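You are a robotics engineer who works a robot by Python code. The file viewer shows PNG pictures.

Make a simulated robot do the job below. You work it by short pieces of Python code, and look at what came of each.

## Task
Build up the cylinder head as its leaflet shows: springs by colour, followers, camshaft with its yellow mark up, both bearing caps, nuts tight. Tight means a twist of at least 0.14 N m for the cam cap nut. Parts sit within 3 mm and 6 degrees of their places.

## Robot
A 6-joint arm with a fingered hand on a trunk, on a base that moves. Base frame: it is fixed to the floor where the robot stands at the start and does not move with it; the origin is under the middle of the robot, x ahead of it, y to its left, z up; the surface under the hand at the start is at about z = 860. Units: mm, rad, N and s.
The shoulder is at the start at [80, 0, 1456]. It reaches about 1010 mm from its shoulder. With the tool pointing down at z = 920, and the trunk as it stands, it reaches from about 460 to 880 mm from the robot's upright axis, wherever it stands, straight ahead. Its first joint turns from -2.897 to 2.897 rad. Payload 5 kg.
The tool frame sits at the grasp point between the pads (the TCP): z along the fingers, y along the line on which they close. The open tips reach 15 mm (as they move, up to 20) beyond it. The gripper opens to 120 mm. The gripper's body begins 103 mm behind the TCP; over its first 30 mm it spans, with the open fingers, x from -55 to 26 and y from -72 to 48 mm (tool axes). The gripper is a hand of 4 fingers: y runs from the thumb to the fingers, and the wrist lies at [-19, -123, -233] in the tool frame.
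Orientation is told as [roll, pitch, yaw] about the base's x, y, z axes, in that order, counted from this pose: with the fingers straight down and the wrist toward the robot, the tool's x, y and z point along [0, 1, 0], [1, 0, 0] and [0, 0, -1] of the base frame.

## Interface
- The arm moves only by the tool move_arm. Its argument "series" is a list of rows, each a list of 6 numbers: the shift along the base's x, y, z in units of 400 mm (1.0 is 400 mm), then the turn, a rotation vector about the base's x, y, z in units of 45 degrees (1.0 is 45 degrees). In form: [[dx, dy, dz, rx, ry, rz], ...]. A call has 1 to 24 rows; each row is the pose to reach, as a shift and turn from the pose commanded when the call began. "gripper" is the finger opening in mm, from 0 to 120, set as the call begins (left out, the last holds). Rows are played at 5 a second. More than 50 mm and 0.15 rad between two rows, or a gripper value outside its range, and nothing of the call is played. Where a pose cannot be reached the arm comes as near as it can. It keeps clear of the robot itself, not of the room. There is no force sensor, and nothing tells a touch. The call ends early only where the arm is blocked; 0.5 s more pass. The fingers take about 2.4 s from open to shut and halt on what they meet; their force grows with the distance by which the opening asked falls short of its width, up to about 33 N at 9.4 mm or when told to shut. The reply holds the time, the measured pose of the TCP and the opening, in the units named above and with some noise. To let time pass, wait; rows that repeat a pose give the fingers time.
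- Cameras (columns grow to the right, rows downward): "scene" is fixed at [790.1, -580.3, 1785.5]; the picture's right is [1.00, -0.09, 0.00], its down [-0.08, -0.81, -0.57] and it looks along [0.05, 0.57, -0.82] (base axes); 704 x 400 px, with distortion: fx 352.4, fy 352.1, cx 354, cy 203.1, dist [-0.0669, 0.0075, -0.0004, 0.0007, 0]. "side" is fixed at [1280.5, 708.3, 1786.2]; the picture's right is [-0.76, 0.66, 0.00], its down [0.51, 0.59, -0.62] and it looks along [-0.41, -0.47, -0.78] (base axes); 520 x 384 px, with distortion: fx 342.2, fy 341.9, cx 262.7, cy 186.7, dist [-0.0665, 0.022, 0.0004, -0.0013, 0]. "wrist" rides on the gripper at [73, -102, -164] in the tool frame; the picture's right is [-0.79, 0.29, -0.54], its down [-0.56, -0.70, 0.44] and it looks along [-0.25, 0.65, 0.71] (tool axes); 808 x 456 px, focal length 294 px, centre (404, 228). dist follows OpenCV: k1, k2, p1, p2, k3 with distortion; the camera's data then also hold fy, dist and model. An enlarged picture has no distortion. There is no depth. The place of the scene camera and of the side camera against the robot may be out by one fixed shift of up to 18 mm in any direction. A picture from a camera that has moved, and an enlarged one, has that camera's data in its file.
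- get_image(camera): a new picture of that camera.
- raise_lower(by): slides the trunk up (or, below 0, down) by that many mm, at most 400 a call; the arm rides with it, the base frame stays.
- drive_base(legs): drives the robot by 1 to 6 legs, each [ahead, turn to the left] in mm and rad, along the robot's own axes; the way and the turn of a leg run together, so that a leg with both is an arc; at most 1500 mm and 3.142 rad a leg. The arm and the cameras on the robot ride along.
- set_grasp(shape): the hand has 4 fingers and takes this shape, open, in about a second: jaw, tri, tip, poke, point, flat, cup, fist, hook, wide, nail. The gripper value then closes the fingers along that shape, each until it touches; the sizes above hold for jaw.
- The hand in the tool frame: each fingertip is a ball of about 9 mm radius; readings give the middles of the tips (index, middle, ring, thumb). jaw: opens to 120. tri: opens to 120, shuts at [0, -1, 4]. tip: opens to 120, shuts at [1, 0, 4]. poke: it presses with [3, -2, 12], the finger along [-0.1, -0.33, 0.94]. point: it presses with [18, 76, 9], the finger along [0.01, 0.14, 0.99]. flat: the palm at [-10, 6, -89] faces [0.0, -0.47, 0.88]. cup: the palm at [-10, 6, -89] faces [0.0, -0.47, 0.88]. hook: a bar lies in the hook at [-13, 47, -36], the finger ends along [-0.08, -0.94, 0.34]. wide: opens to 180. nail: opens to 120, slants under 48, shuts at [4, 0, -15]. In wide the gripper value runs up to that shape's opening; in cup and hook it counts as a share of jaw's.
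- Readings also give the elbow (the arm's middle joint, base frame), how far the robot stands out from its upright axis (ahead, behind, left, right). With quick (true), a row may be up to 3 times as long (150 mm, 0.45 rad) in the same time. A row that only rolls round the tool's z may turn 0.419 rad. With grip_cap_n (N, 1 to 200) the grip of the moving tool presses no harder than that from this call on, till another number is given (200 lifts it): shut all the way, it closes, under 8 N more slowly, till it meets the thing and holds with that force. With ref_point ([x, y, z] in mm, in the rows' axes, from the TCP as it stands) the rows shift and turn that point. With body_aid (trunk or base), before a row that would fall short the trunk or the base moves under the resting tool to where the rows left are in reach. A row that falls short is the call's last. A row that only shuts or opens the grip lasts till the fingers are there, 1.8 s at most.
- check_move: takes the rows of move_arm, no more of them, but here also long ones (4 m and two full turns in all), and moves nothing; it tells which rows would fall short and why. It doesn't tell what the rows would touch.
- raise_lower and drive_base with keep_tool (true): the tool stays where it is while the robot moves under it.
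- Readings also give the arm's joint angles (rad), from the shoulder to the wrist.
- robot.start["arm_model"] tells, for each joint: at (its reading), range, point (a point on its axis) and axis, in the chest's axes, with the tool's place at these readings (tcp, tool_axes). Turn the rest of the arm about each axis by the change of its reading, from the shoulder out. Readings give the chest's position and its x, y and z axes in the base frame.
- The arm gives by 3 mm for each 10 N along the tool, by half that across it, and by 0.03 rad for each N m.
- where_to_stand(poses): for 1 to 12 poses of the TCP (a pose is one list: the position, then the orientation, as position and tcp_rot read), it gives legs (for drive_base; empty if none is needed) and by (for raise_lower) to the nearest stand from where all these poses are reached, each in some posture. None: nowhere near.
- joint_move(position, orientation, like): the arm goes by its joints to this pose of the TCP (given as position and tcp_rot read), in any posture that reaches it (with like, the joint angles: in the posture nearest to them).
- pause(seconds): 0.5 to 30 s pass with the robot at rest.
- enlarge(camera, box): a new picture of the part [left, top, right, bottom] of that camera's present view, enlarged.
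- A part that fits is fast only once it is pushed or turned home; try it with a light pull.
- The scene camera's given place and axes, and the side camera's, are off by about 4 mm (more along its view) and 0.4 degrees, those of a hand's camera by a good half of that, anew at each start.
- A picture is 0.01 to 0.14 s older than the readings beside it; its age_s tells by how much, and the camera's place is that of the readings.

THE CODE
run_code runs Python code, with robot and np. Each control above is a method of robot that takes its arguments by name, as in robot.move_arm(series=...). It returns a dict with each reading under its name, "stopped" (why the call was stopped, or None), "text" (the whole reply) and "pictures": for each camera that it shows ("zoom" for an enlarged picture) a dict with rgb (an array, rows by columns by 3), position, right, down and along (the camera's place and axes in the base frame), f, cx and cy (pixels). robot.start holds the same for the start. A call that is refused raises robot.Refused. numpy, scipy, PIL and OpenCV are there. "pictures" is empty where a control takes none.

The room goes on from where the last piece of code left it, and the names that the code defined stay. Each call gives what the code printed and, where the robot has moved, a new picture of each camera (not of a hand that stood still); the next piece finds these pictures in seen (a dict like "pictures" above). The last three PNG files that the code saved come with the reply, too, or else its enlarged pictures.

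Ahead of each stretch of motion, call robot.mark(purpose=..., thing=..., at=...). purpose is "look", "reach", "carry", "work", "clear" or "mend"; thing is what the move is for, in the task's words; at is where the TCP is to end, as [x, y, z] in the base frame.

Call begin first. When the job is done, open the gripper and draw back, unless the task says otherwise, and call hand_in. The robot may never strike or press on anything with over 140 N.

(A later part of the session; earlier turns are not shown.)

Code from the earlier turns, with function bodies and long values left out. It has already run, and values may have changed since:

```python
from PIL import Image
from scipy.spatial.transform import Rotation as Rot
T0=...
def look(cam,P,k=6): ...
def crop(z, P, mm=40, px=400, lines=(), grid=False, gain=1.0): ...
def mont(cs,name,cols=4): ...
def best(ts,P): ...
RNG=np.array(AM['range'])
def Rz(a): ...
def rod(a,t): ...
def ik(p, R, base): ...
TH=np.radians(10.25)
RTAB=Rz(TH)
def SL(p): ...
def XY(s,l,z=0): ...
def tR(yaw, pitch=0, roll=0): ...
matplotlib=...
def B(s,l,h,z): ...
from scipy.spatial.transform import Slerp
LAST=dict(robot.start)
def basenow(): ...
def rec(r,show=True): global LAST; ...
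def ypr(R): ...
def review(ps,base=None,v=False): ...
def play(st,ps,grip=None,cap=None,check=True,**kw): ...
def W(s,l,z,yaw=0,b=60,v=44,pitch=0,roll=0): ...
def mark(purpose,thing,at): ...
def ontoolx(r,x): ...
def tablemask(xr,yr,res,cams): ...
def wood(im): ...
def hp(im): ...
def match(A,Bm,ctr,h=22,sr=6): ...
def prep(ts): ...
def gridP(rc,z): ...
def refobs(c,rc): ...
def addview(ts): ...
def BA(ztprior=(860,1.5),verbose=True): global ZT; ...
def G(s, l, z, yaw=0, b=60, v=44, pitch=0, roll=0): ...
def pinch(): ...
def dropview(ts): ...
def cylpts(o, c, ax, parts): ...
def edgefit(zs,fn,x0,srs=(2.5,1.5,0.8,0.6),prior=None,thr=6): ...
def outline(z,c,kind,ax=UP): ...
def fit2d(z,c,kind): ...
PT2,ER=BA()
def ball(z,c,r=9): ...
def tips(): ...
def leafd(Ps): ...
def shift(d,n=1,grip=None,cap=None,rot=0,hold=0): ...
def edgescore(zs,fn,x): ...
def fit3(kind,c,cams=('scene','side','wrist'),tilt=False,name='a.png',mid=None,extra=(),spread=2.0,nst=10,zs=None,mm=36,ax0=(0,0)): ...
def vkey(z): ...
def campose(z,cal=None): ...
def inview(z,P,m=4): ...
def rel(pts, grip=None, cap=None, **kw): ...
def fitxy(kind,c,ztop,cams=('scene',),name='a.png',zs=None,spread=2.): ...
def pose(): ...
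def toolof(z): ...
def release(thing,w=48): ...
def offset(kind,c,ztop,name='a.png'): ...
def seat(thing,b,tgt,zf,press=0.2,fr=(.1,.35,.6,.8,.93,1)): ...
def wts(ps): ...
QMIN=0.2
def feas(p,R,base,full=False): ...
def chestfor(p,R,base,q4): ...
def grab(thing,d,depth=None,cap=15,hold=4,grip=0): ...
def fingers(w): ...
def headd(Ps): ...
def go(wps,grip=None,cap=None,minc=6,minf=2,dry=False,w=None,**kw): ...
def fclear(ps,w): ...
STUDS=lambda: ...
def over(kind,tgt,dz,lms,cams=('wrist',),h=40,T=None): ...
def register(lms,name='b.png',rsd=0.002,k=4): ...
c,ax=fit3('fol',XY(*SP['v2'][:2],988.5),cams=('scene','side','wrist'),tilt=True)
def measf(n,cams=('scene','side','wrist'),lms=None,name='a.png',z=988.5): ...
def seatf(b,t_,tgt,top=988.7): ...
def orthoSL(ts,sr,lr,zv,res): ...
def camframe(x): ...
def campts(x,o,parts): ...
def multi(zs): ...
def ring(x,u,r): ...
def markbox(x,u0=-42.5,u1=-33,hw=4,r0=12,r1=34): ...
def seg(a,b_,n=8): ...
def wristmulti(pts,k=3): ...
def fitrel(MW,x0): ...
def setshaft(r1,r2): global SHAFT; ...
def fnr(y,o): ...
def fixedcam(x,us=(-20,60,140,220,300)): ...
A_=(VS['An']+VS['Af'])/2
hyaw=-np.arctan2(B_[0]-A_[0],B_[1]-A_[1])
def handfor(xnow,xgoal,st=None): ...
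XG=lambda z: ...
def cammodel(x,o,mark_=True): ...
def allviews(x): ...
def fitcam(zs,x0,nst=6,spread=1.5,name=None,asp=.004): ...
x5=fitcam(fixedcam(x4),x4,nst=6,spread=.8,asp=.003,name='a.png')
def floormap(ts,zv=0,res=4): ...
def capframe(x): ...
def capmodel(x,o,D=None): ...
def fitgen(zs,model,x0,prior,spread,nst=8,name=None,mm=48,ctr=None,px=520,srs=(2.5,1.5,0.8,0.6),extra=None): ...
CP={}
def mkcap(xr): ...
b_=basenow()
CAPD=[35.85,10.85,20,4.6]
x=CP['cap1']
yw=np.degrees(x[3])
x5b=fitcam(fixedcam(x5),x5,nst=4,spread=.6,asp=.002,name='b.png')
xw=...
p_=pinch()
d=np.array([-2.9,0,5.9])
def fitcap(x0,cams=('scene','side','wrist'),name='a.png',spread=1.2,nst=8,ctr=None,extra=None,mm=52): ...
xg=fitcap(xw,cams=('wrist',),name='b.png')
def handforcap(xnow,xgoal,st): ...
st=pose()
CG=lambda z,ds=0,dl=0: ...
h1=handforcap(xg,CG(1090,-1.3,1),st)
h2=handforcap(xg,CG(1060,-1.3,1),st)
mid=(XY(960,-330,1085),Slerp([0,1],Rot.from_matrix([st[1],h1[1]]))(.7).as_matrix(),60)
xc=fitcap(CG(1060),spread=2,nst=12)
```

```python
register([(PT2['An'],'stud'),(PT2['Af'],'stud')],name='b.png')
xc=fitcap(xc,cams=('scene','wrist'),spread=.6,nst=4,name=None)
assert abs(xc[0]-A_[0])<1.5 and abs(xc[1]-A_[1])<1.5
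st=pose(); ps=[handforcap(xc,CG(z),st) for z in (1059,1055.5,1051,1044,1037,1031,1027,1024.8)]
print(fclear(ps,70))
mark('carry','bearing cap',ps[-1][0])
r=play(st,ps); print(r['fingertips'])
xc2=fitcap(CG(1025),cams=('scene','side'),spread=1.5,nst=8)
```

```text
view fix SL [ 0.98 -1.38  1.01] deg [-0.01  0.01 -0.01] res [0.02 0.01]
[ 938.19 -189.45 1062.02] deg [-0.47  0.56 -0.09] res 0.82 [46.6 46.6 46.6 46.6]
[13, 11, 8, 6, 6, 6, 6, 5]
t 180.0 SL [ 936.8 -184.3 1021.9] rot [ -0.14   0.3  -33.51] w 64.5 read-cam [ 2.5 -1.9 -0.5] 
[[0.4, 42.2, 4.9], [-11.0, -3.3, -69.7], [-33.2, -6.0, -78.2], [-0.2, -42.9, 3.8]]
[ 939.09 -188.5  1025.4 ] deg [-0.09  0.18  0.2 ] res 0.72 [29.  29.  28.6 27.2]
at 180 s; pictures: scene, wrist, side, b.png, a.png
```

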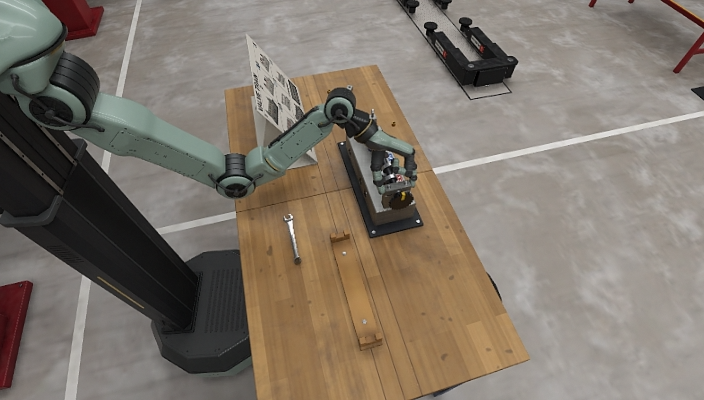

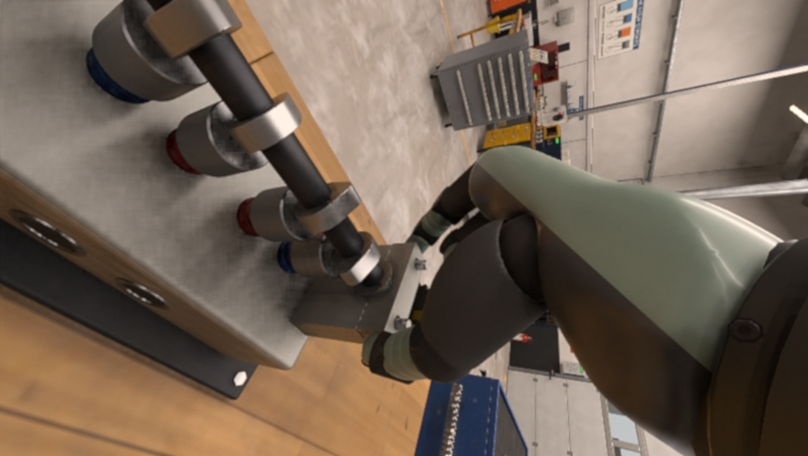

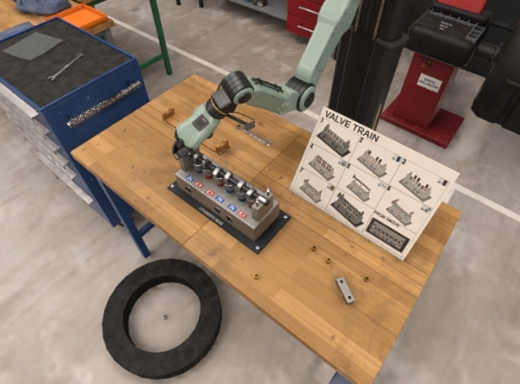

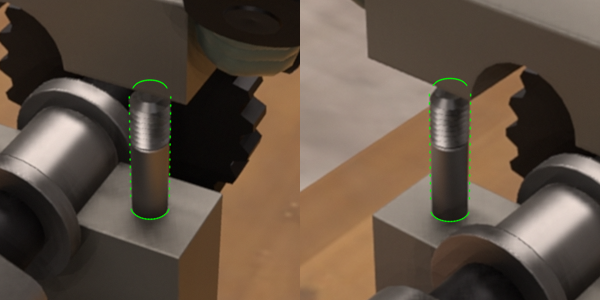

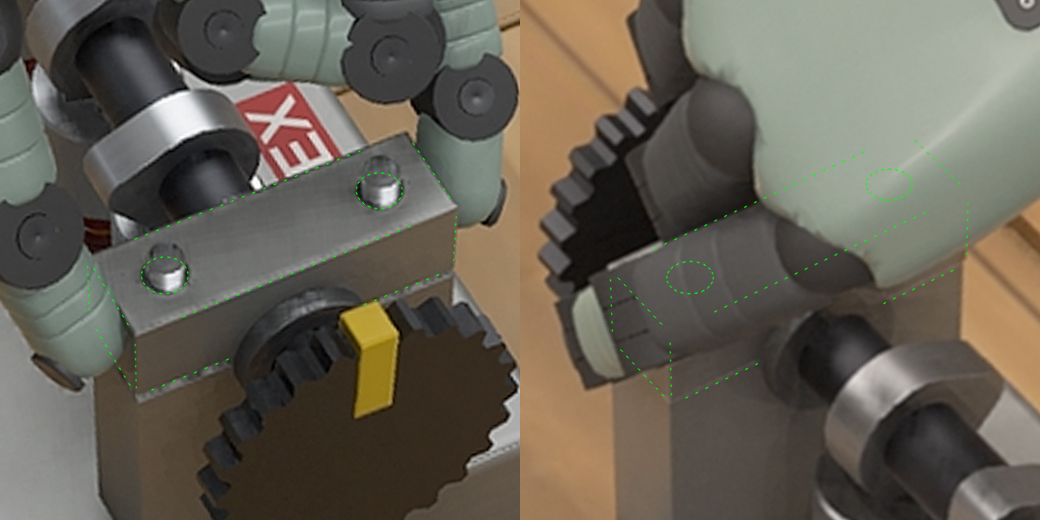

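```python
release('bearing cap',92); p_=pinch()
b_=basenow(); trav=(np.array([b_[0]+475,b_[1],965.]),tR(0),0,44)
mark('clear','bearing cap',trav[0])
go([G(p_[0],p_[1]+8,1075,roll=-33,b=35),G(830,-160,1060,yaw=-5,roll=-15,b=80),trav],minc=25,minf=3)
xc2=fitcap(xc2,cams=('scene','side'),spread=.8,nst=4)
x5b=fitcam(fixedcam(x5),x5b,nst=4,spread=.6,asp=.002,name='b.png')
print(LAST['stands out'],LAST['robot x, y, heading'])
```

```text
t 181.7 SL [ 936.9 -184.2 1021.8] rot [ -0.09   0.3  -33.48] w 93.9 read-cam [ 2.5 -1.9 -0.5] 
pinch [ 935.4  -185.96 1018.24] [-0.1, 55.1, 5.5] [-0.1, -56.2, 4.0]
10 rows clear [100, 97, 107, 114, 96, 82, 85, 95, 99, 102] max dq [0.04 0.12 0.   0.14 0.09 0.12 0.07]
fingers clear [17, 27, 28, 23, 39, 67, 94, 97, 99, 102]
t 184.2 SL [ 665.5 -121.5  964.8] rot [-10.26  -0.08   0.13] w 94.0 read-cam [ 0.5 -1.  -1. ] 
pinch [ 664.12 -120.69  960.78]
[ 938.99 -188.83 1024.74] deg [-0.33  0.14 -0.3 ] res 0.70 [49.8 49.8 49.3 49.1]
A [ 939.23 -188.8  1005.01] B [ 938.85  111.2  1004.58] yaw,pitch,mark deg [ 0.07 -0.08  2.51] res 0.68 sc 42.3 [42.3 42.3 42.3 42.3]
[544.0, 296.0, 338.0, 338.0] [203.9, -0.2, -0.002]
at 184 s; pictures: scene, wrist, side, a.png, b.png
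```

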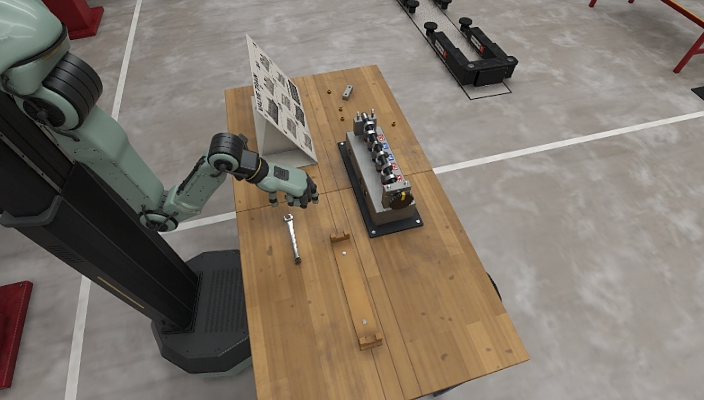

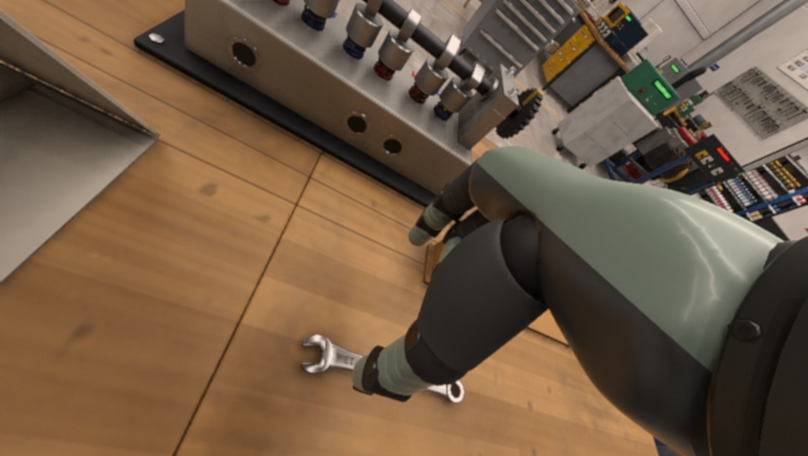

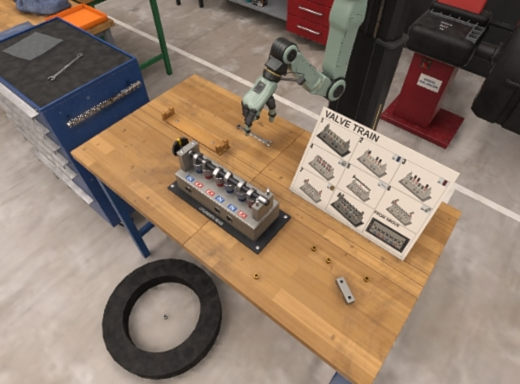

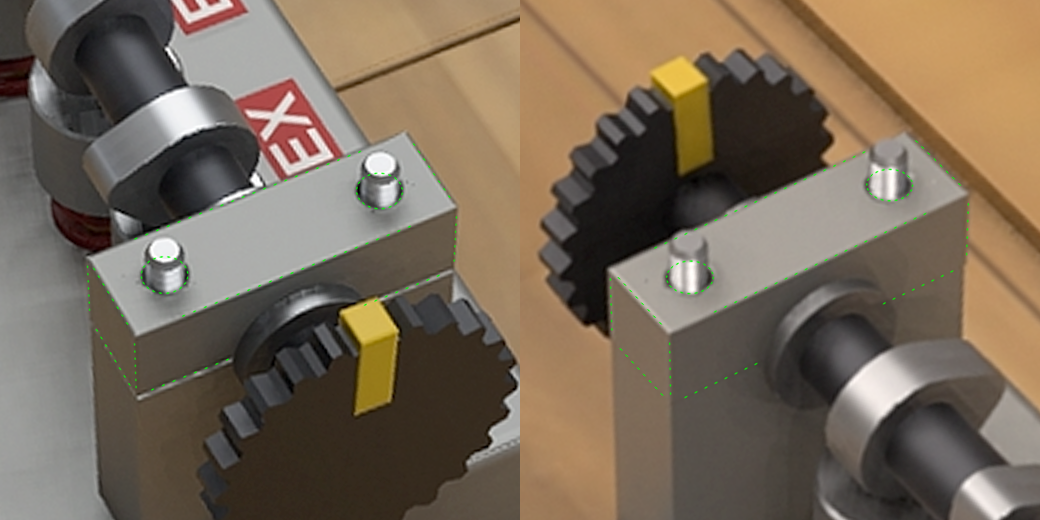

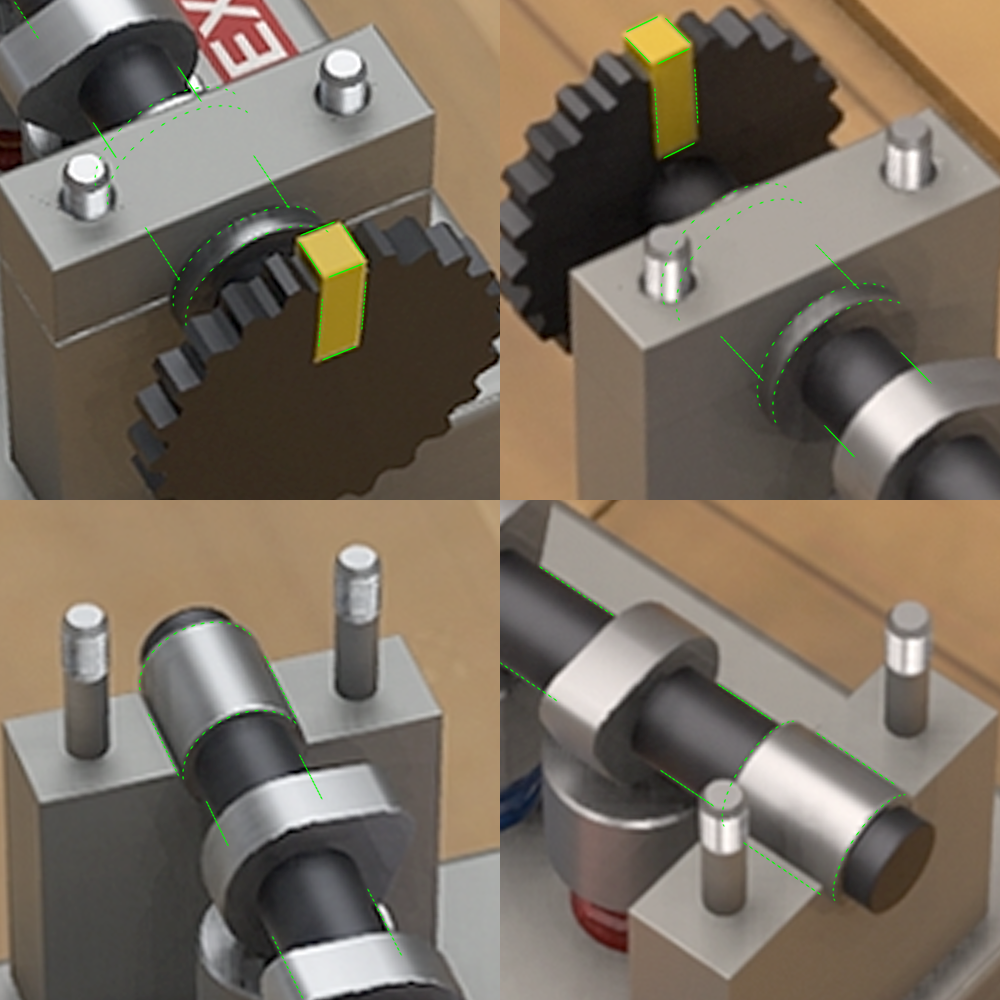

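```python
NUT={'n1':(903.5,277.3),'n2':(910.2,333.2),'n3':(891.6,448.7),'n4':(1079.6,200.2)}
NZ={}
cs=[]
for n,(s,l) in NUT.items():
    c=XY(s,l,866)
    NZ[n]=[look(cam,c,6) for cam in ('scene','side')]
for k in range(2):
    for n,(s,l) in NUT.items():
        cs.append(crop(NZ[n][k],XY(s,l,866),18,380,gain=1.3))
mont(cs,'a.png',4)
```

```text
at 184 s; pictures: a.png
```

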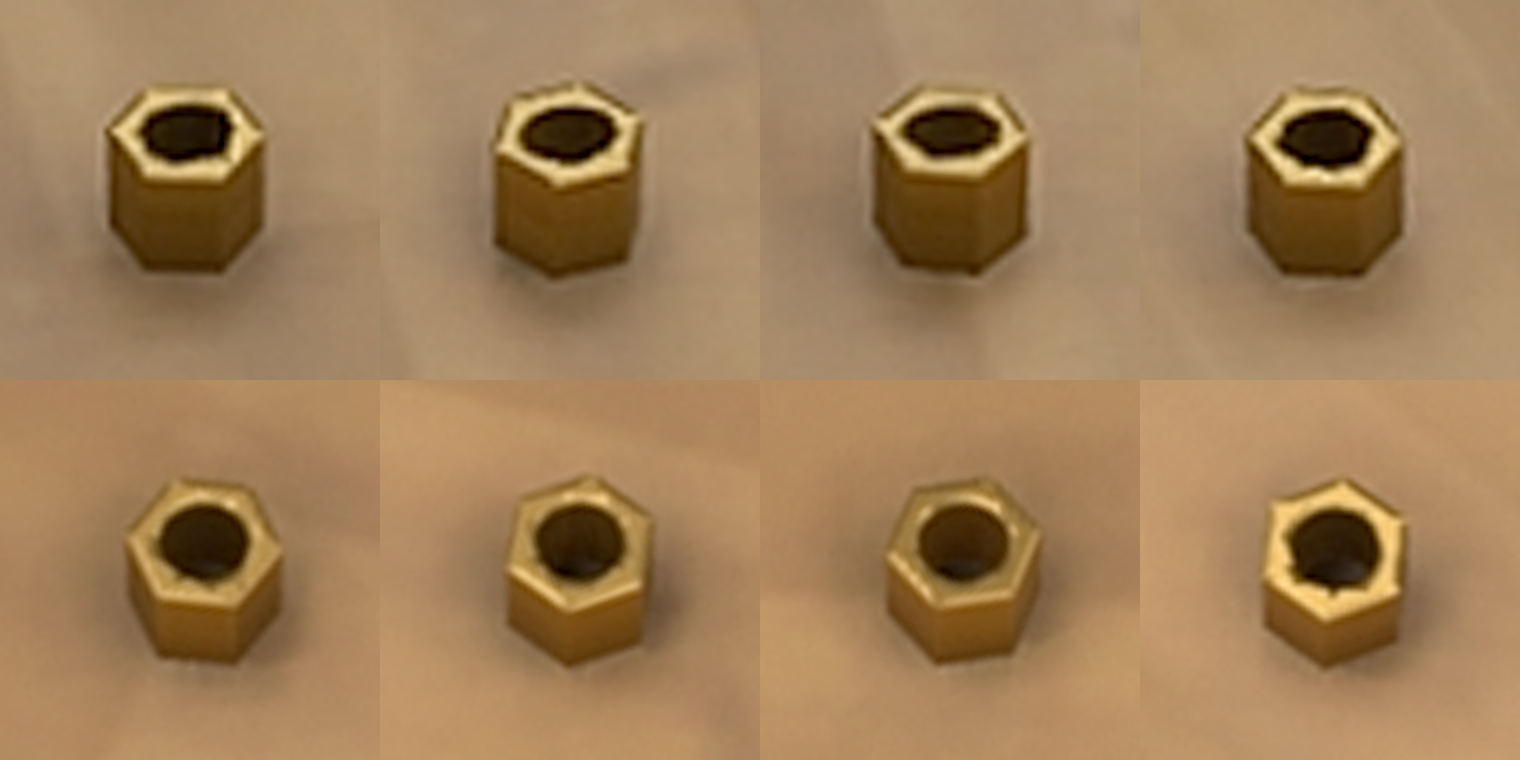

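```python
NUTD=[6.5,12.,4.4]   # half AF, height, hole radius
def nutframe(x): return XY(*x[:3]),RTAB@rod([0,1,0],x[4])@rod([1,0,0],x[5])@Rz(x[3])
def mknut(xr,bottom=True,hole=True,skip=None,fitD=False):
    c0,R0=nutframe(xr)
    def model(x,o):
        a,h,rh=NUTD if not fitD else x[6:9]; c,R=nutframe(x); ol=R0.T@(o-c0); rc=a/np.cos(np.pi/6)
        V=[np.array([rc*np.cos(np.pi/6+k*np.pi/3),rc*np.sin(np.pi/6+k*np.pi/3),0]) for k in range(-1,6)]
        Ps=[];Ts=[]; d=np.array([0,0,-h]); u=ol[:2]/np.linalg.norm(ol[:2])
        fv=[np.cos(k*np.pi/3)*u[0]+np.sin(k*np.pi/3)*u[1] for k in range(6)]
        for k in range(6):
            P,T=seg(V[k],V[k+1],6); Ps.append(P); Ts.append(T)
            if bottom and fv[k]>0.3: P,T=seg(V[k]+d,V[k+1]+d,6); Ps.append(P); Ts.append(T)
            if (fv[k]>0)!=(fv[(k+1)%6]>0): P,T=seg(V[k+1],V[k+1]+d,7); Ps.append(P); Ts.append(T)
        if hole:
            t=np.linspace(0,2*np.pi,18,endpoint=False); Ps.append(np.stack([rh*np.cos(t),rh*np.sin(t),0*t],-1)); Ts.append(np.stack([-np.sin(t),np.cos(t),0*t],-1))
        return c+np.vstack(Ps)@R.T,np.vstack(Ts)@R.T
    return model
def fitnut(zs,c,yaws=None,tilt=1e-4,zsd=3,name='a.png',spread=1.0,nst=3,mm=18,px=380,srs=(1.6,1.0,0.6,0.5),show=True,xy=4,**kw):
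    rs=np.random.RandomState(1); cand=[]
    for y in (np.arange(0,60,10) if yaws is None else yaws):
        for i in range(nst):
            x0=np.r_[np.array(c[:3],float)+(rs.randn(3)*spread*np.array([1,1,min(1,zsd)]) if i else 0),np.radians(y),(c[4:6] if len(c)>4 else (0,0))]
            m=mknut(x0,**kw); x,e,n=edgefit(zs,m,x0,prior=[xy,xy,zsd,.3,tilt,tilt],srs=srs)
            m=mknut(x,**kw); cand.append((edgescore(zs,m,x),e,tuple(x)))
    sc,e,x=max(cand); x=np.array(x); m=mknut(x,**kw)
    x,e,n=edgefit(zs,m,x,prior=[xy,xy,zsd,.3,tilt,tilt],srs=srs[-2:])
    if show: print(np.round(x[:3],2),'yaw %.1f'%(np.degrees(x[3])%60),'tilt',np.round(np.degrees(x[4:]),1),'res %.2f'%e,np.round(sorted([c_[0] for c_ in cand])[::-1][:4],1))
    cs=[]
    for z in zs:
        P,T=m(x,campose(z)[0]); cs.append(crop(z,XY(*x[:3])-[0,0,6],mm,px,[np.array([p-t*.15,p+t*.15]) for p,t in zip(P,T)],gain=1.3))
    fitnut.cs=cs
    if name: mont(cs,name)
    return x
NX={}; cs=[]
for n,(s,l) in NUT.items():
    print(n,end=' '); NX[n]=fitnut(NZ[n],[s,l,872],name=None); cs+=fitnut.cs
    m=mknut(NX[n],fitD=True); x,e,k=edgefit(NZ[n],m,np.r_[NX[n],NUTD],prior=[3,3,3,.3,1e-4,1e-4,1,2,1],srs=(.8,.6)); print('    ',np.round(x[:3],2),np.round(x[6:],2))
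mont(cs,'a.png',4)
```

```text
n1 [903.49 278.78 871.88] yaw 15.3 tilt [ 0. -0.] res 0.36 [57.5 57.4 57.3 57.3]
     [903.55 278.8  871.68] [ 6.25 11.95  4.39]
n2 [910.26 334.05 872.05] yaw 40.1 tilt [ 0. -0.] res 0.57 [56.7 56.6 56.5 56.4]
     [910.36 334.09 871.87] [ 6.24 12.01  4.34]
n3 [891.84 449.97 871.88] yaw 12.1 tilt [0. 0.] res 0.44 [55.  54.8 54.7 54.7]
     [891.9  449.95 871.91] [ 6.5  11.8   4.31]
n4 [1079.59  200.94  871.82] yaw 4.7 tilt [ 0. -0.] res 0.53 [58.2 58.1 58.1 58.1]
     [1079.71  200.93  871.59] [ 6.18 12.05  4.44]
at 184 s; pictures: a.png
```

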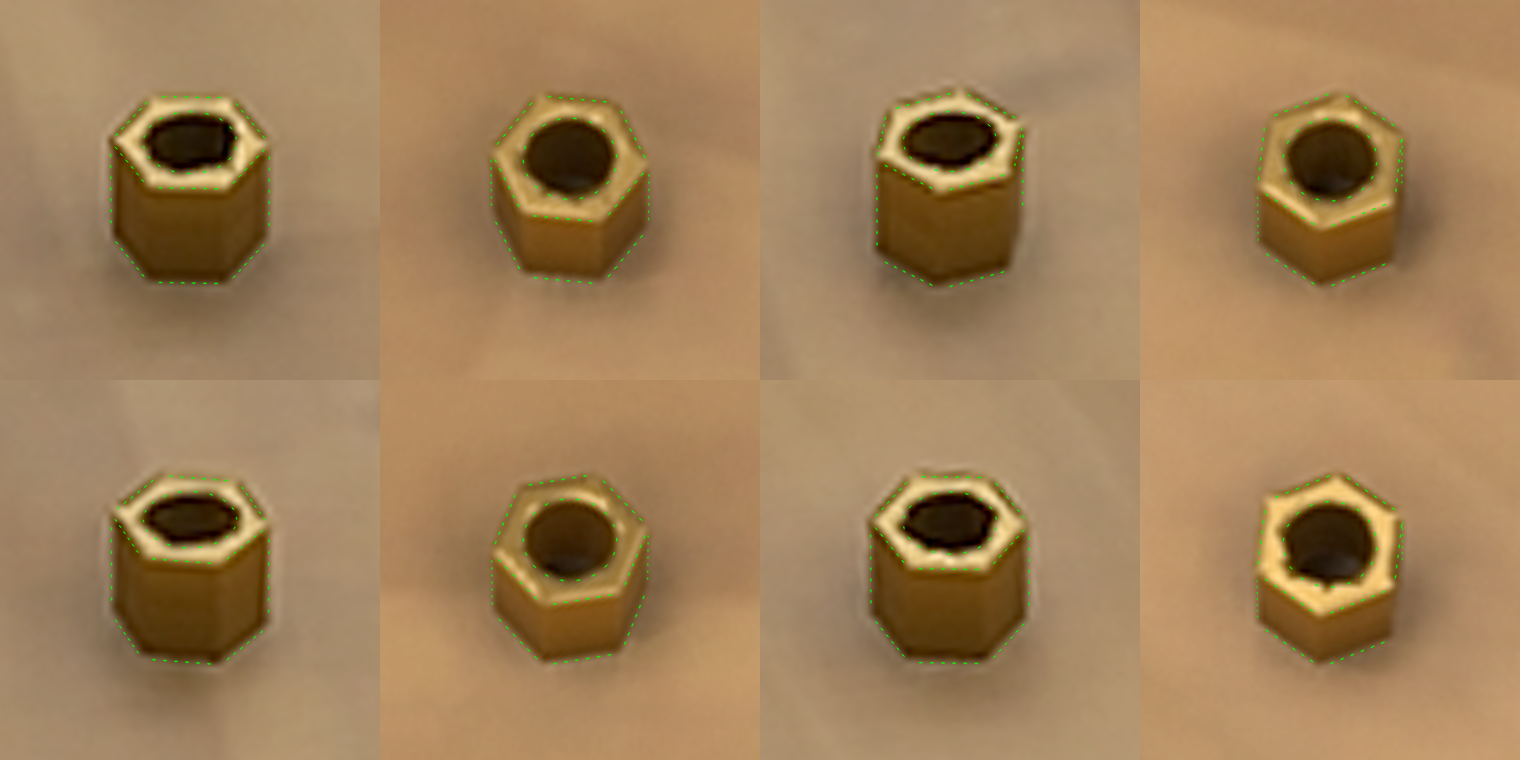

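```python
NUTD=[6.35,12.,4.4]
xcap2=fitcap([961.56,419.35,879.7,np.radians(57.7),0,0],cams=('scene','side'),name='a.png')
def sim(legs,st):
    s,l,h=st; out=[(s,l,h)]
    for a,t in legs:
        for i in range(40):
            h+=t/80; s+=a/40*np.cos(h); l+=a/40*np.sin(h); h+=t/80; out.append((s,l,h))
    return np.array(out)
bx=LAST['robot x, y, heading']; st0=(*SL([bx[0],bx[1],0])[:2],bx[2]-TH)
legs=[[-235,0],[100,1.75],[500,0],[707,-1.571],[600,0],[707,-1.571]]
tr=sim(legs,st0); print(np.round(tr[::40]*[1,1,57.3],1))
import matplotlib; matplotlib.use('Agg'); import matplotlib.pyplot as plt
fig,ax=plt.subplots(figsize=(9,8)); ax.plot(tr[:,0],tr[:,1])
ax.plot(tr[:,0]+544*np.cos(tr[:,2]),tr[:,1]+544*np.sin(tr[:,2]),'r')
for p in tr[::10]: ax.add_patch(plt.Circle(p[:2],338,fill=False,color='gray',lw=.4))
ax.add_patch(plt.Rectangle((485,-665),658,1266,fill=False)); ax.add_patch(plt.Rectangle((578,87),191,424,fill=False,color='m')); ax.add_patch(plt.Circle((1258,-275),305,fill=False)); ax.plot(1460,350,'g*'); ax.plot(1386,469,'k^')
ax.set_aspect('equal'); ax.grid(); fig.savefig('b.png')
from PIL import Image
Image.fromarray(np.vstack([np.pad(robot.get_image(camera='side')['pictures']['side']['rgb'],((0,0),(0,184),(0,0))),robot.get_image(camera='scene')['pictures']['scene']['rgb']]).astype(np.uint8)).resize((1056,1176)).save('c.png')
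```

```text
[961.48 419.37 879.57] deg [57.65 -0.08 -0.22] res 0.37 [53.1 53.1 53.1 53.1]
[[ 200.6  -36.5  -10.4]
 [ -30.6    5.8  -10.4]
 [  36.9   61.9   89.9]
 [  37.7  561.9   89.9]
 [ 488.6 1011.2   -0.1]
 [1088.6 1010.1   -0.1]
 [1537.8  559.1  -90.1]]
Traceback (most recent call last):
  File "code97", line 12, in <module>
    import matplotlib; matplotlib.use('Agg'); import matplotlib.pyplot as plt
    ^^^^^^^^^^^^^^^^^
ModuleNotFoundError: No module named 'matplotlib'
at 184 s; pictures: a.png
```

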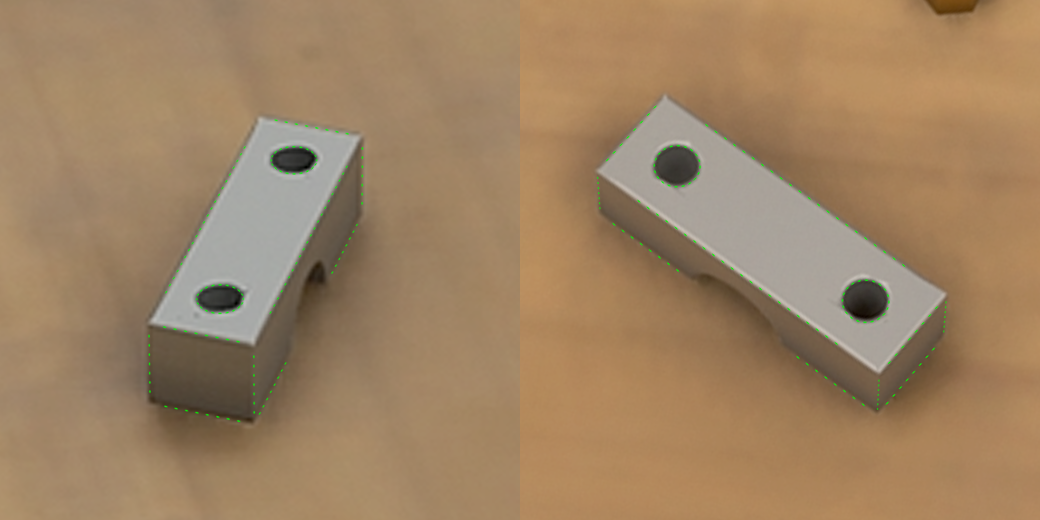

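```python
def rectd(p,a,b,c,d):
    return np.hypot(np.maximum(np.maximum(a-p[:,0],p[:,0]-b),0),np.maximum(np.maximum(c-p[:,1],p[:,1]-d),0))
def drvcheck(tr):
    print('base-bench',rectd(tr,485,1143,-665,601).min().round(), 'base-tyre',(np.hypot(tr[:,0]-1258,tr[:,1]+275)-305).min().round(),'far-left leg',rectd(tr,1082,1119,530,565).min().round())
    tip=tr[:,:2]+544*np.stack([np.cos(tr[:,2]),np.sin(tr[:,2])],-1)
    print('tip-leaflet',rectd(tip,578,769,81,517).min().round(),'tip-head',rectd(tip,870,1010,-260,180).min().round(), 'tip max s',tip[:,0].max().round())
for legs in ([[-235,0],[100,1.75],[500,0],[707,-1.571],[600,0],[707,-1.571],[230,-.73]],
             [[-235,0],[300,1.6],[400,0],[650,-1.42],[520,0],[707,-1.571],[230,-.73]]):
    tr=sim(legs,st0); print(np.round(tr[::40]*[1,1,57.3],1).tolist()); drvcheck(tr)
from PIL import Image
Image.fromarray(np.vstack([np.pad(robot.get_image(camera='side')['pictures']['side']['rgb'],((0,0),(0,184),(0,0))),robot.get_image(camera='scene')['pictures']['scene']['rgb']]).astype(np.uint8)).resize((1056,1176)).save('c.png')
```

```text
[[200.6, -36.5, -10.4], [-30.6, 5.8, -10.4], [36.9, 61.9, 89.9], [37.7, 561.9, 89.9], [488.6, 1011.2, -0.1], [1088.6, 1010.1, -0.1], [1537.8, 559.1, -90.1], [1457.1, 349.1, -132.0]]
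base-bench 284.0 base-tyre 350.0 far-left leg 383.0
tip-leaflet 52.0 tip-head 83.0 tip max s 1794.0
[[200.6, -36.5, -10.4], [-30.6, 5.8, -10.4], [188.5, 161.9, 81.3], [249.0, 557.3, 81.3], [701.9, 945.9, -0.1], [1221.9, 945.5, -0.1], [1671.6, 494.9, -90.1], [1591.0, 284.9, -131.9]]
base-bench 214.0 base-tyre 346.0 far-left leg 381.0
tip-leaflet 0.0 tip-head 134.0 tip max s 1927.0
at 184 s; pictures: c.png
```

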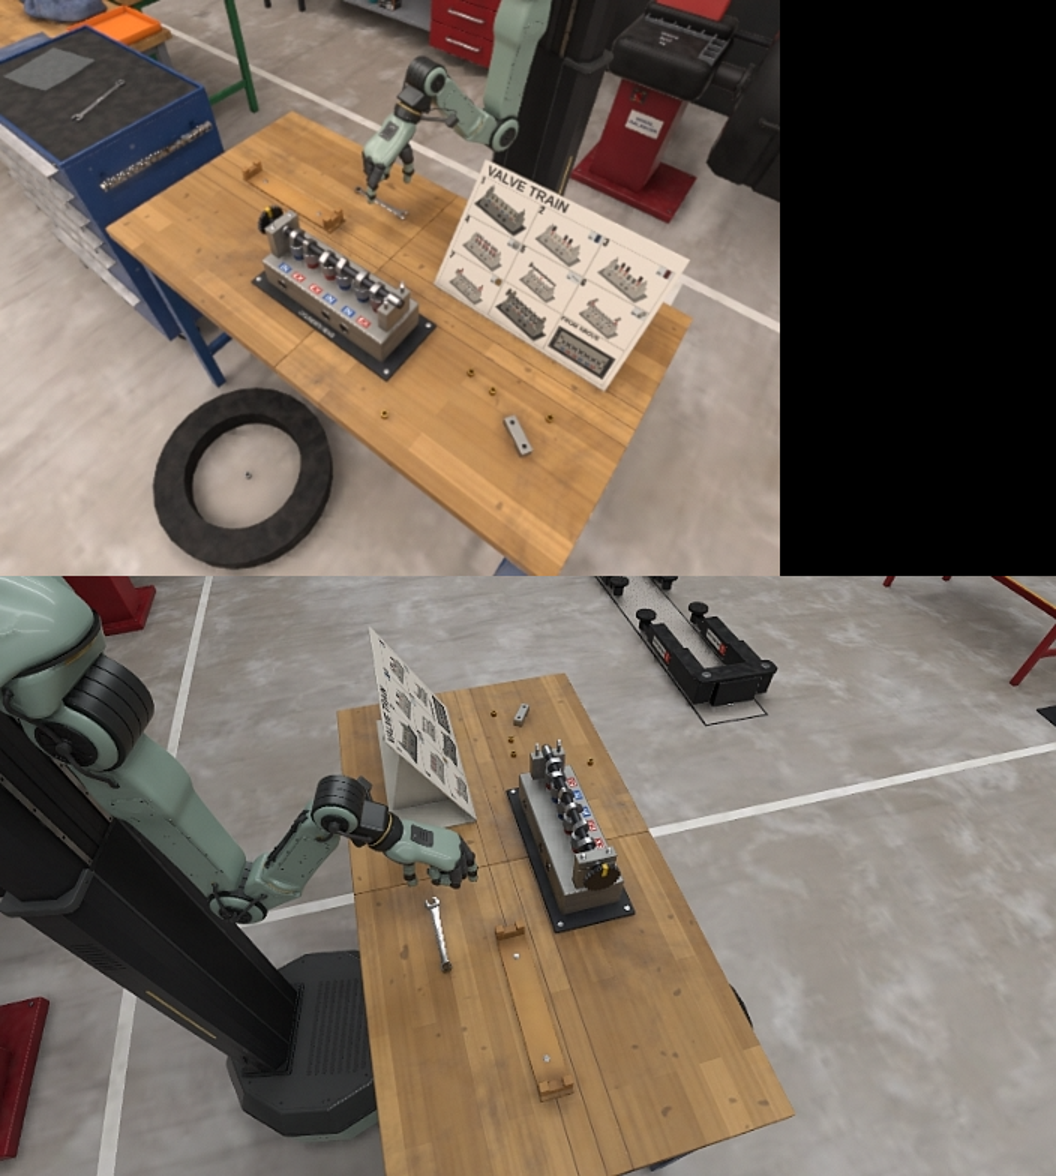

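```python
mark('reach','bearing cap',XY(961.5,419.4,874))
r=rec(robot.drive_base(legs=[[-235,0],[100,1.75],[500,0]]))
def bstate():
    bx=LAST['robot x, y, heading']; return (*SL([bx[0],bx[1],0])[:2],bx[2]-TH)
print(np.round(np.array(bstate())*[1,1,57.3],1), r['stopped'])
```

```text
t 194.0 SL [  43.8 1033.5  964.6] rot [89.54 -0.01  0.2 ] w 94.0 read-cam [ 3.3 -0.5  0.2] 
[ 40.8 562.8  89.6] None
at 194 s; pictures: scene, wrist, side
```

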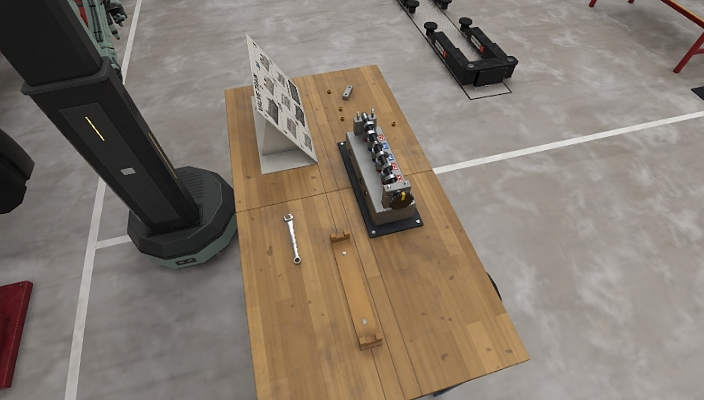

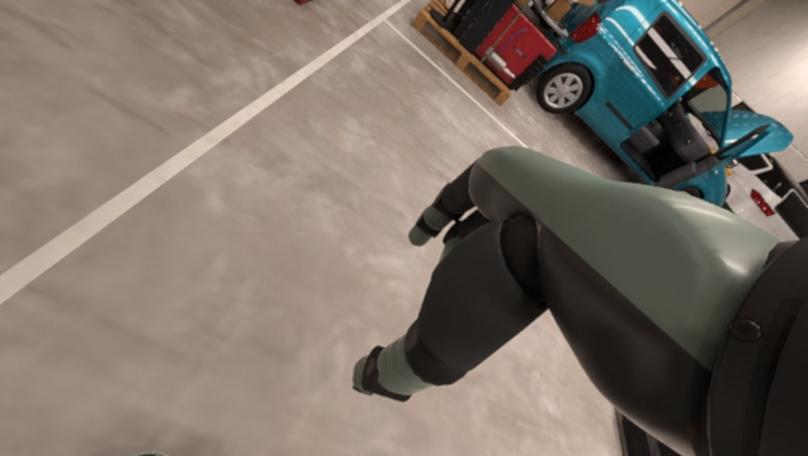

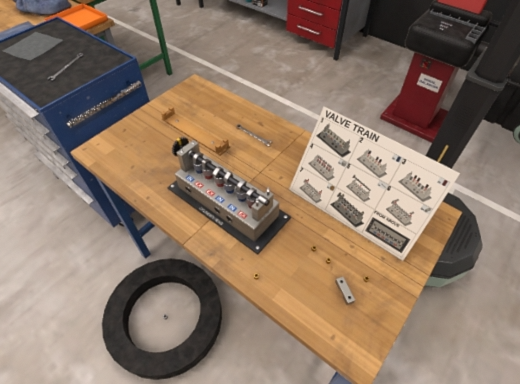

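```python
def yawrange(s,l,z,base,minc=8,lo=-300,hi=40):
    ok=[]
    for y in range(lo,hi+1,5):
        p,R=G(s,l,z,y)[:2]; f=feas(p,R,base); ok.append(f is not None and f>=minc)
    ys=np.arange(lo,hi+1,5); out=[]; a=None
    for y,o in zip(ys,ok):
        if o and a is None: a=y
        if not o and a is not None: out.append((int(a),int(y-5))); a=None
    if a is not None: out.append((int(a),hi))
    return out
TG={'cap':(961.5,419.4,873),**{n:(NX[n][0],NX[n][1],869) for n in NX},**{n:(*SL(PT2[n])[:2],1035) for n in ['An','Af','Bn','Bf']}}
for F_ in [(1460,350,-130),(1480,330,-140),(1500,310,-150),(1520,300,-155)]:
    for cz in (1370,1300):
        print(F_,cz,{n:yawrange(*t,B(*F_,cz)) for n,t in TG.items()})
print(RNG.T, QMIN)
```

```text
(1460, 350, -130) 1370 {'cap': [(-270, -120)], 'n1': [(-250, -95)], 'n2': [(-265, -100)], 'n3': [(-280, -105)], 'n4': [(-230, -200), (-165, -100)], 'An': [(-220, -35)], 'Af': [(-200, -50)], 'Bn': [(-190, -125)], 'Bf': []}
(1460, 350, -130) 1300 {'cap': [(-255, -140)], 'n1': [(-240, -110)], 'n2': [(-245, -120)], 'n3': [(-265, -125)], 'n4': [(-210, -195), (-150, -120)], 'An': [(-200, -50), (-30, -30)], 'Af': [(-180, -70)], 'Bn': [], 'Bf': []}
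(1480, 330, -140) 1370 {'cap': [(-275, -115)], 'n1': [(-250, -90)], 'n2': [(-265, -100)], 'n3': [(-285, -100)], 'n4': [(-235, -200), (-165, -100)], 'An': [(-220, -35)], 'Af': [(-205, -50)], 'Bn': [(-195, -125)], 'Bf': [(-165, -150)]}
(1480, 330, -140) 1300 {'cap': [(-255, -135)], 'n1': [(-245, -110)], 'n2': [(-250, -120)], 'n3': [(-270, -120)], 'n4': [(-215, -190), (-160, -120)], 'An': [(-200, -50), (-35, -35)], 'Af': [(-185, -70)], 'Bn': [], 'Bf': []}
(1500, 310, -150) 1370 {'cap': [(-275, -115)], 'n1': [(-250, -90)], 'n2': [(-270, -95)], 'n3': [(-290, -95)], 'n4': [(-235, -100)], 'An': [(-220, -40)], 'Af': [(-205, -50)], 'Bn': [(-200, -120)], 'Bf': [(-175, -140)]}
(1500, 310, -150) 1300 {'cap': [(-255, -135)], 'n1': [(-245, -110)], 'n2': [(-250, -115)], 'n3': [(-270, -120)], 'n4': [(-215, -125)], 'An': [(-205, -35)], 'Af': [(-185, -70)], 'Bn': [], 'Bf': []}
(1520, 300, -155) 1370 {'cap': [(-275, -110)], 'n1': [(-250, -85)], 'n2': [(-270, -95)], 'n3': [(-295, -85), (-50, -50)], 'n4': [(-235, -100)], 'An': [(-230, -45)], 'Af': [(-210, -45)], 'Bn': [(-205, -115)], 'Bf': [(-185, -135)]}
(1520, 300, -155) 1300 {'cap': [(-260, -130)], 'n1': [(-245, -105)], 'n2': [(-255, -115)], 'n3': [(-275, -115)], 'n4': [(-220, -120)], 'An': [(-210, -40)], 'Af': [(-190, -65)], 'Bn': [], 'Bf': []}
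[[-2.86234 -1.15192  0.       0.03491 -2.86234 -2.00713 -3.00197]
 [ 2.86234  2.16421  0.       2.56563  2.86234  2.00713  3.00197]] 0.2
at 194 s; pictures: none, as the robot has not moved
```

```python
for F_ in [(1480,330,-140),(1540,290,-150),(1600,260,-155),(1650,200,-160)]:
    for cz in (1370,1420,1470,1520):
        print(F_,cz,{n:yawrange(*t,B(*F_,cz),lo=-340,hi=60) for n,t in TG.items()})
```

```text
(1480, 330, -140) 1370 {'cap': [(-275, -115)], 'n1': [(-250, -90)], 'n2': [(-265, -100)], 'n3': [(-285, -100)], 'n4': [(-235, -200), (-165, -100)], 'An': [(-220, -35)], 'Af': [(-205, -50)], 'Bn': [(-195, -125)], 'Bf': [(-165, -150)]}
(1480, 330, -140) 1420 {'cap': [(-285, -105)], 'n1': [(-260, -75)], 'n2': [(-280, -85)], 'n3': [(-300, -70), (60, 60)], 'n4': [(-245, -210), (-155, -90)], 'An': [(-250, -40)], 'Af': [(-215, -20)], 'Bn': [(-215, -105)], 'Bf': [(-205, -110)]}
(1480, 330, -140) 1470 {'cap': [(-300, -85), (60, 60)], 'n1': [(-290, -45)], 'n2': [(-295, -55)], 'n3': [(-340, -65), (10, 60)], 'n4': [(-255, -220), (-150, -75)], 'An': [(-245, -45)], 'Af': [(-230, -25)], 'Bn': [(-230, -90)], 'Bf': [(-220, -95)]}
(1480, 330, -140) 1520 {'cap': [(-320, -35), (40, 60)], 'n1': [(-340, -40), (20, 60)], 'n2': [(-340, -40), (10, 60)], 'n3': [(-325, -90), (35, 60)], 'n4': [(-270, -220), (-150, -60)], 'An': [(-240, -55)], 'Af': [(-255, -35)], 'Bn': [(-240, -75)], 'Bf': [(-235, -80)]}
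(1540, 290, -150) 1370 {'cap': [(-280, -105)], 'n1': [(-250, -80)], 'n2': [(-280, -85)], 'n3': [(-340, -340), (-305, -75), (20, 20), (55, 60)], 'n4': [(-240, -105)], 'An': [(-250, -50)], 'Af': [(-215, -30)], 'Bn': [(-210, -110)], 'Bf': [(-195, -130)]}
(1540, 290, -150) 1420 {'cap': [(-295, -90)], 'n1': [(-290, -290), (-260, -40), (15, 15)], 'n2': [(-295, -45), (5, 10)], 'n3': [(-325, -90), (35, 60)], 'n4': [(-255, -90)], 'An': [(-245, -55)], 'Af': [(-265, -265), (-230, -35)], 'Bn': [(-230, -95)], 'Bf': [(-215, -105)]}
(1540, 290, -150) 1470 {'cap': [(-315, -35), (-5, 0), (45, 60)], 'n1': [(-320, -65), (40, 60)], 'n2': [(-330, -65), (30, 60)], 'n3': [(-310, -105), (50, 60)], 'n4': [(-265, -75)], 'An': [(-240, -60)], 'Af': [(-255, -40)], 'Bn': [(-240, -85)], 'Bf': [(-230, -95)]}
(1540, 290, -150) 1520 {'cap': [(-340, -75), (20, 60)], 'n1': [(-305, -80), (55, 60)], 'n2': [(-310, -85), (50, 60)], 'n3': [(-295, -120)], 'n4': [(-280, -60)], 'An': [(-235, -70)], 'Af': [(-250, -50)], 'Bn': [(-255, -65)], 'Bf': [(-245, -80)]}
(1600, 260, -155) 1370 {'cap': [(-295, -65), (5, 5)], 'n1': [(-315, -295), (-255, -70), (45, 60)], 'n2': [(-320, -80), (40, 60)], 'n3': [(-305, -115), (55, 60)], 'n4': [(-250, -100)], 'An': [(-240, -70)], 'Af': [(-235, -50)], 'Bn': [(-230, -100)], 'Bf': [(-215, -115)]}
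(1600, 260, -155) 1420 {'cap': [(-335, -80), (25, 60)], 'n1': [(-305, -85), (55, 60)], 'n2': [(-310, -90), (50, 60)], 'n3': [(-295, -125)], 'n4': [(-260, -85)], 'An': [(-235, -75)], 'Af': [(-250, -55)], 'Bn': [(-245, -85)], 'Bf': [(-230, -100)]}
(1600, 260, -155) 1470 {'cap': [(-320, -95), (40, 60)], 'n1': [(-290, -100)], 'n2': [(-295, -105)], 'n3': [(-285, -135)], 'n4': [(-275, -70)], 'An': [(-230, -80)], 'Af': [(-245, -60)], 'Bn': [(-255, -65), (-40, -40)], 'Bf': [(-245, -85)]}
(1600, 260, -155) 1520 {'cap': [(-305, -110), (55, 60)], 'n1': [(-275, -110)], 'n2': [(-280, -115)], 'n3': [(-270, -150)], 'n4': [(-295, -45)], 'An': [(-225, -85)], 'Af': [(-240, -65)], 'Bn': [(-305, -305), (-275, -50), (55, 55)], 'Bf': [(-255, -70)]}
(1650, 200, -160) 1370 {'cap': [(-315, -110), (45, 60)], 'n1': [(-290, -105)], 'n2': [(-295, -110)], 'n3': [(-280, -145)], 'n4': [(-260, -100)], 'An': [(-240, -80)], 'Af': [(-255, -60)], 'Bn': [(-245, -85)], 'Bf': [(-230, -105)]}
(1650, 200, -160) 1420 {'cap': [(-305, -120), (55, 60)], 'n1': [(-280, -115)], 'n2': [(-285, -120)], 'n3': [(-270, -155)], 'n4': [(-275, -85)], 'An': [(-235, -85)], 'Af': [(-255, -65)], 'Bn': [(-260, -65)], 'Bf': [(-245, -90)]}
(1650, 200, -160) 1470 {'cap': [(-290, -130)], 'n1': [(-270, -125)], 'n2': [(-275, -135)], 'n3': [(-255, -170)], 'n4': [(-290, -65)], 'An': [(-230, -90)], 'Af': [(-245, -70)], 'Bn': [(-295, -70)], 'Bf': [(-260, -75)]}
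(1650, 200, -160) 1520 {'cap': [(-280, -145)], 'n1': [(-255, -140)], 'n2': [(-260, -150)], 'n3': [(-235, -190)], 'n4': [(-340, -15), (15, 60)], 'An': [(-220, -100)], 'Af': [(-240, -75)], 'Bn': [(-290, -80)], 'Bf': [(-275, -50)]}
at 194 s; pictures: none, as the robot has not moved
```

```python
def smoothrange(s,l,z,base,y0=-155,maxdq=2.6):
    out=[]
    for sg in(-1,1):
        y=y0; qp=None
        while abs(y-y0)<=150:
            p,R=G(s,l,z,y)[:2]; q=ik(p,R,base)
            if q is None: break
            m=np.minimum(q-RNG[:,0],RNG[:,1]-q); m[2]=1
            if m.min()<0.04 or q[3]<0.45: break
            if qp is not None and np.abs(q-qp).max()>maxdq*np.radians(5): break
            qp=q; y+=5*sg
        out.append(y-5*sg)
    return out
res=[]
for s in range(1480,1700,30):
    for l in range(140,400,30):
        if np.hypot(s-1258,l+275)<660: continue
        h=np.degrees(np.arctan2(60-l,938-s))
        for cz in range(1400,1551,30):
            base=B(s,l,h,cz); rg={n:smoothrange(*TG[n],base,int(h/5)*5) for n in ['An','Af','Bn','Bf']}
            ok=all(feas(*G(*TG[n],y)[:2],base) is not None for n,y in [('cap',-122.3),('n1',-164.7),('n2',-139.9),('n3',-167.9),('n4',-175.3)])
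            res.append((min(b-a for a,b in rg.values()),sum(b-a for a,b in rg.values()),ok,s,l,round(h),cz,rg))
res.sort(key=lambda r:(-r[0],-r[1]))
for r_ in res[:14]: print(r_)
```

```text
(150, 680, False, 1480, 350, -152, 1550, {'An': [-220, -70], 'Af': [-235, -50], 'Bn': [-245, -65], 'Bf': [-235, -70]})
(145, 665, False, 1480, 350, -152, 1520, {'An': [-225, -60], 'Af': [-240, -45], 'Bn': [-235, -75], 'Bf': [-225, -80]})
(145, 630, False, 1480, 380, -149, 1520, {'An': [-215, -70], 'Af': [-225, -55], 'Bn': [-235, -70], 'Bf': [-225, -75]})
(140, 645, False, 1510, 350, -153, 1520, {'An': [-215, -75], 'Af': [-230, -55], 'Bn': [-240, -65], 'Bf': [-230, -75]})
(140, 635, False, 1510, 350, -153, 1490, {'An': [-220, -70], 'Af': [-235, -50], 'Bn': [-235, -75], 'Bf': [-225, -85]})
(140, 615, True, 1570, 320, -158, 1460, {'An': [-220, -80], 'Af': [-230, -65], 'Bn': [-240, -75], 'Bf': [-230, -85]})
(135, 645, False, 1480, 380, -149, 1550, {'An': [-210, -75], 'Af': [-220, -60], 'Bn': [-240, -60], 'Bf': [-235, -65]})
(135, 625, False, 1480, 380, -149, 1490, {'An': [-220, -65], 'Af': [-230, -50], 'Bn': [-230, -75], 'Bf': [-220, -85]})
(135, 620, True, 1540, 350, -154, 1490, {'An': [-215, -80], 'Af': [-225, -60], 'Bn': [-240, -70], 'Bf': [-230, -80]})
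(135, 610, False, 1510, 380, -151, 1490, {'An': [-210, -75], 'Af': [-225, -60], 'Bn': [-235, -70], 'Bf': [-225, -80]})
(135, 600, True, 1600, 290, -161, 1430, {'An': [-220, -85], 'Af': [-235, -65], 'Bn': [-240, -80], 'Bf': [-230, -95]})
(130, 660, False, 1510, 350, -153, 1550, {'An': [-210, -80], 'Af': [-225, -60], 'Bn': [-250, -55], 'Bf': [-240, -70]})
(130, 655, False, 1480, 350, -152, 1490, {'An': [-230, -60], 'Af': [-245, -40], 'Bn': [-230, -80], 'Bf': [-220, -90]})
(130, 630, True, 1570, 320, -158, 1490, {'An': [-215, -85], 'Af': [-230, -65], 'Bn': [-245, -65], 'Bf': [-235, -80]})
at 194 s; pictures: none, as the robot has not moved
```

```python
st=bstate(); t1=-st[2]; R1=450/1.0
tr1=sim([[R1*abs(t1),t1]],st); s1,l1,_=tr1[-1]
th=np.radians(140); R2=(l1-341)/(1-np.cos(th)); sS=1557-R2*np.sin(th)
legs=[[R1*abs(t1),t1],[sS-s1,0],[R2*th,-th]]
tr=sim(legs,st); print(np.round(legs,2),np.round(tr[::40]*[1,1,57.3],1).tolist()); drvcheck(tr)
assert rectd(tr,485,1143,-665,601).min()>390
r=rec(robot.drive_base(legs=[[float(a),float(b)] for a,b in legs]))
print(np.round(np.array(bstate())*[1,1,57.3],1), r['stopped'], r['chest position'])
```

```text
[[703.4   -1.56]
 [822.91   0.  ]
 [924.77  -2.44]] [[40.8, 562.8, 89.6], [490.8, 1009.4, 0.0], [1313.7, 1009.4, 0.0], [1557.0, 340.9, -140.0]]
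base-bench 408.0 base-tyre 380.0 far-left leg 444.0
tip-leaflet 382.0 tip-head 130.0 tip max s 1976.0
t 210.0 SL [1224.9   52.7  963.9] rot [-138.52    0.21    0.27] w 94.0 read-cam [ 1.8 -0.1 -0.4] 
[1582.4  365.6 -138.5] None [1491.4, 641.1, 1371.0]
at 210 s; pictures: scene, wrist, side
```

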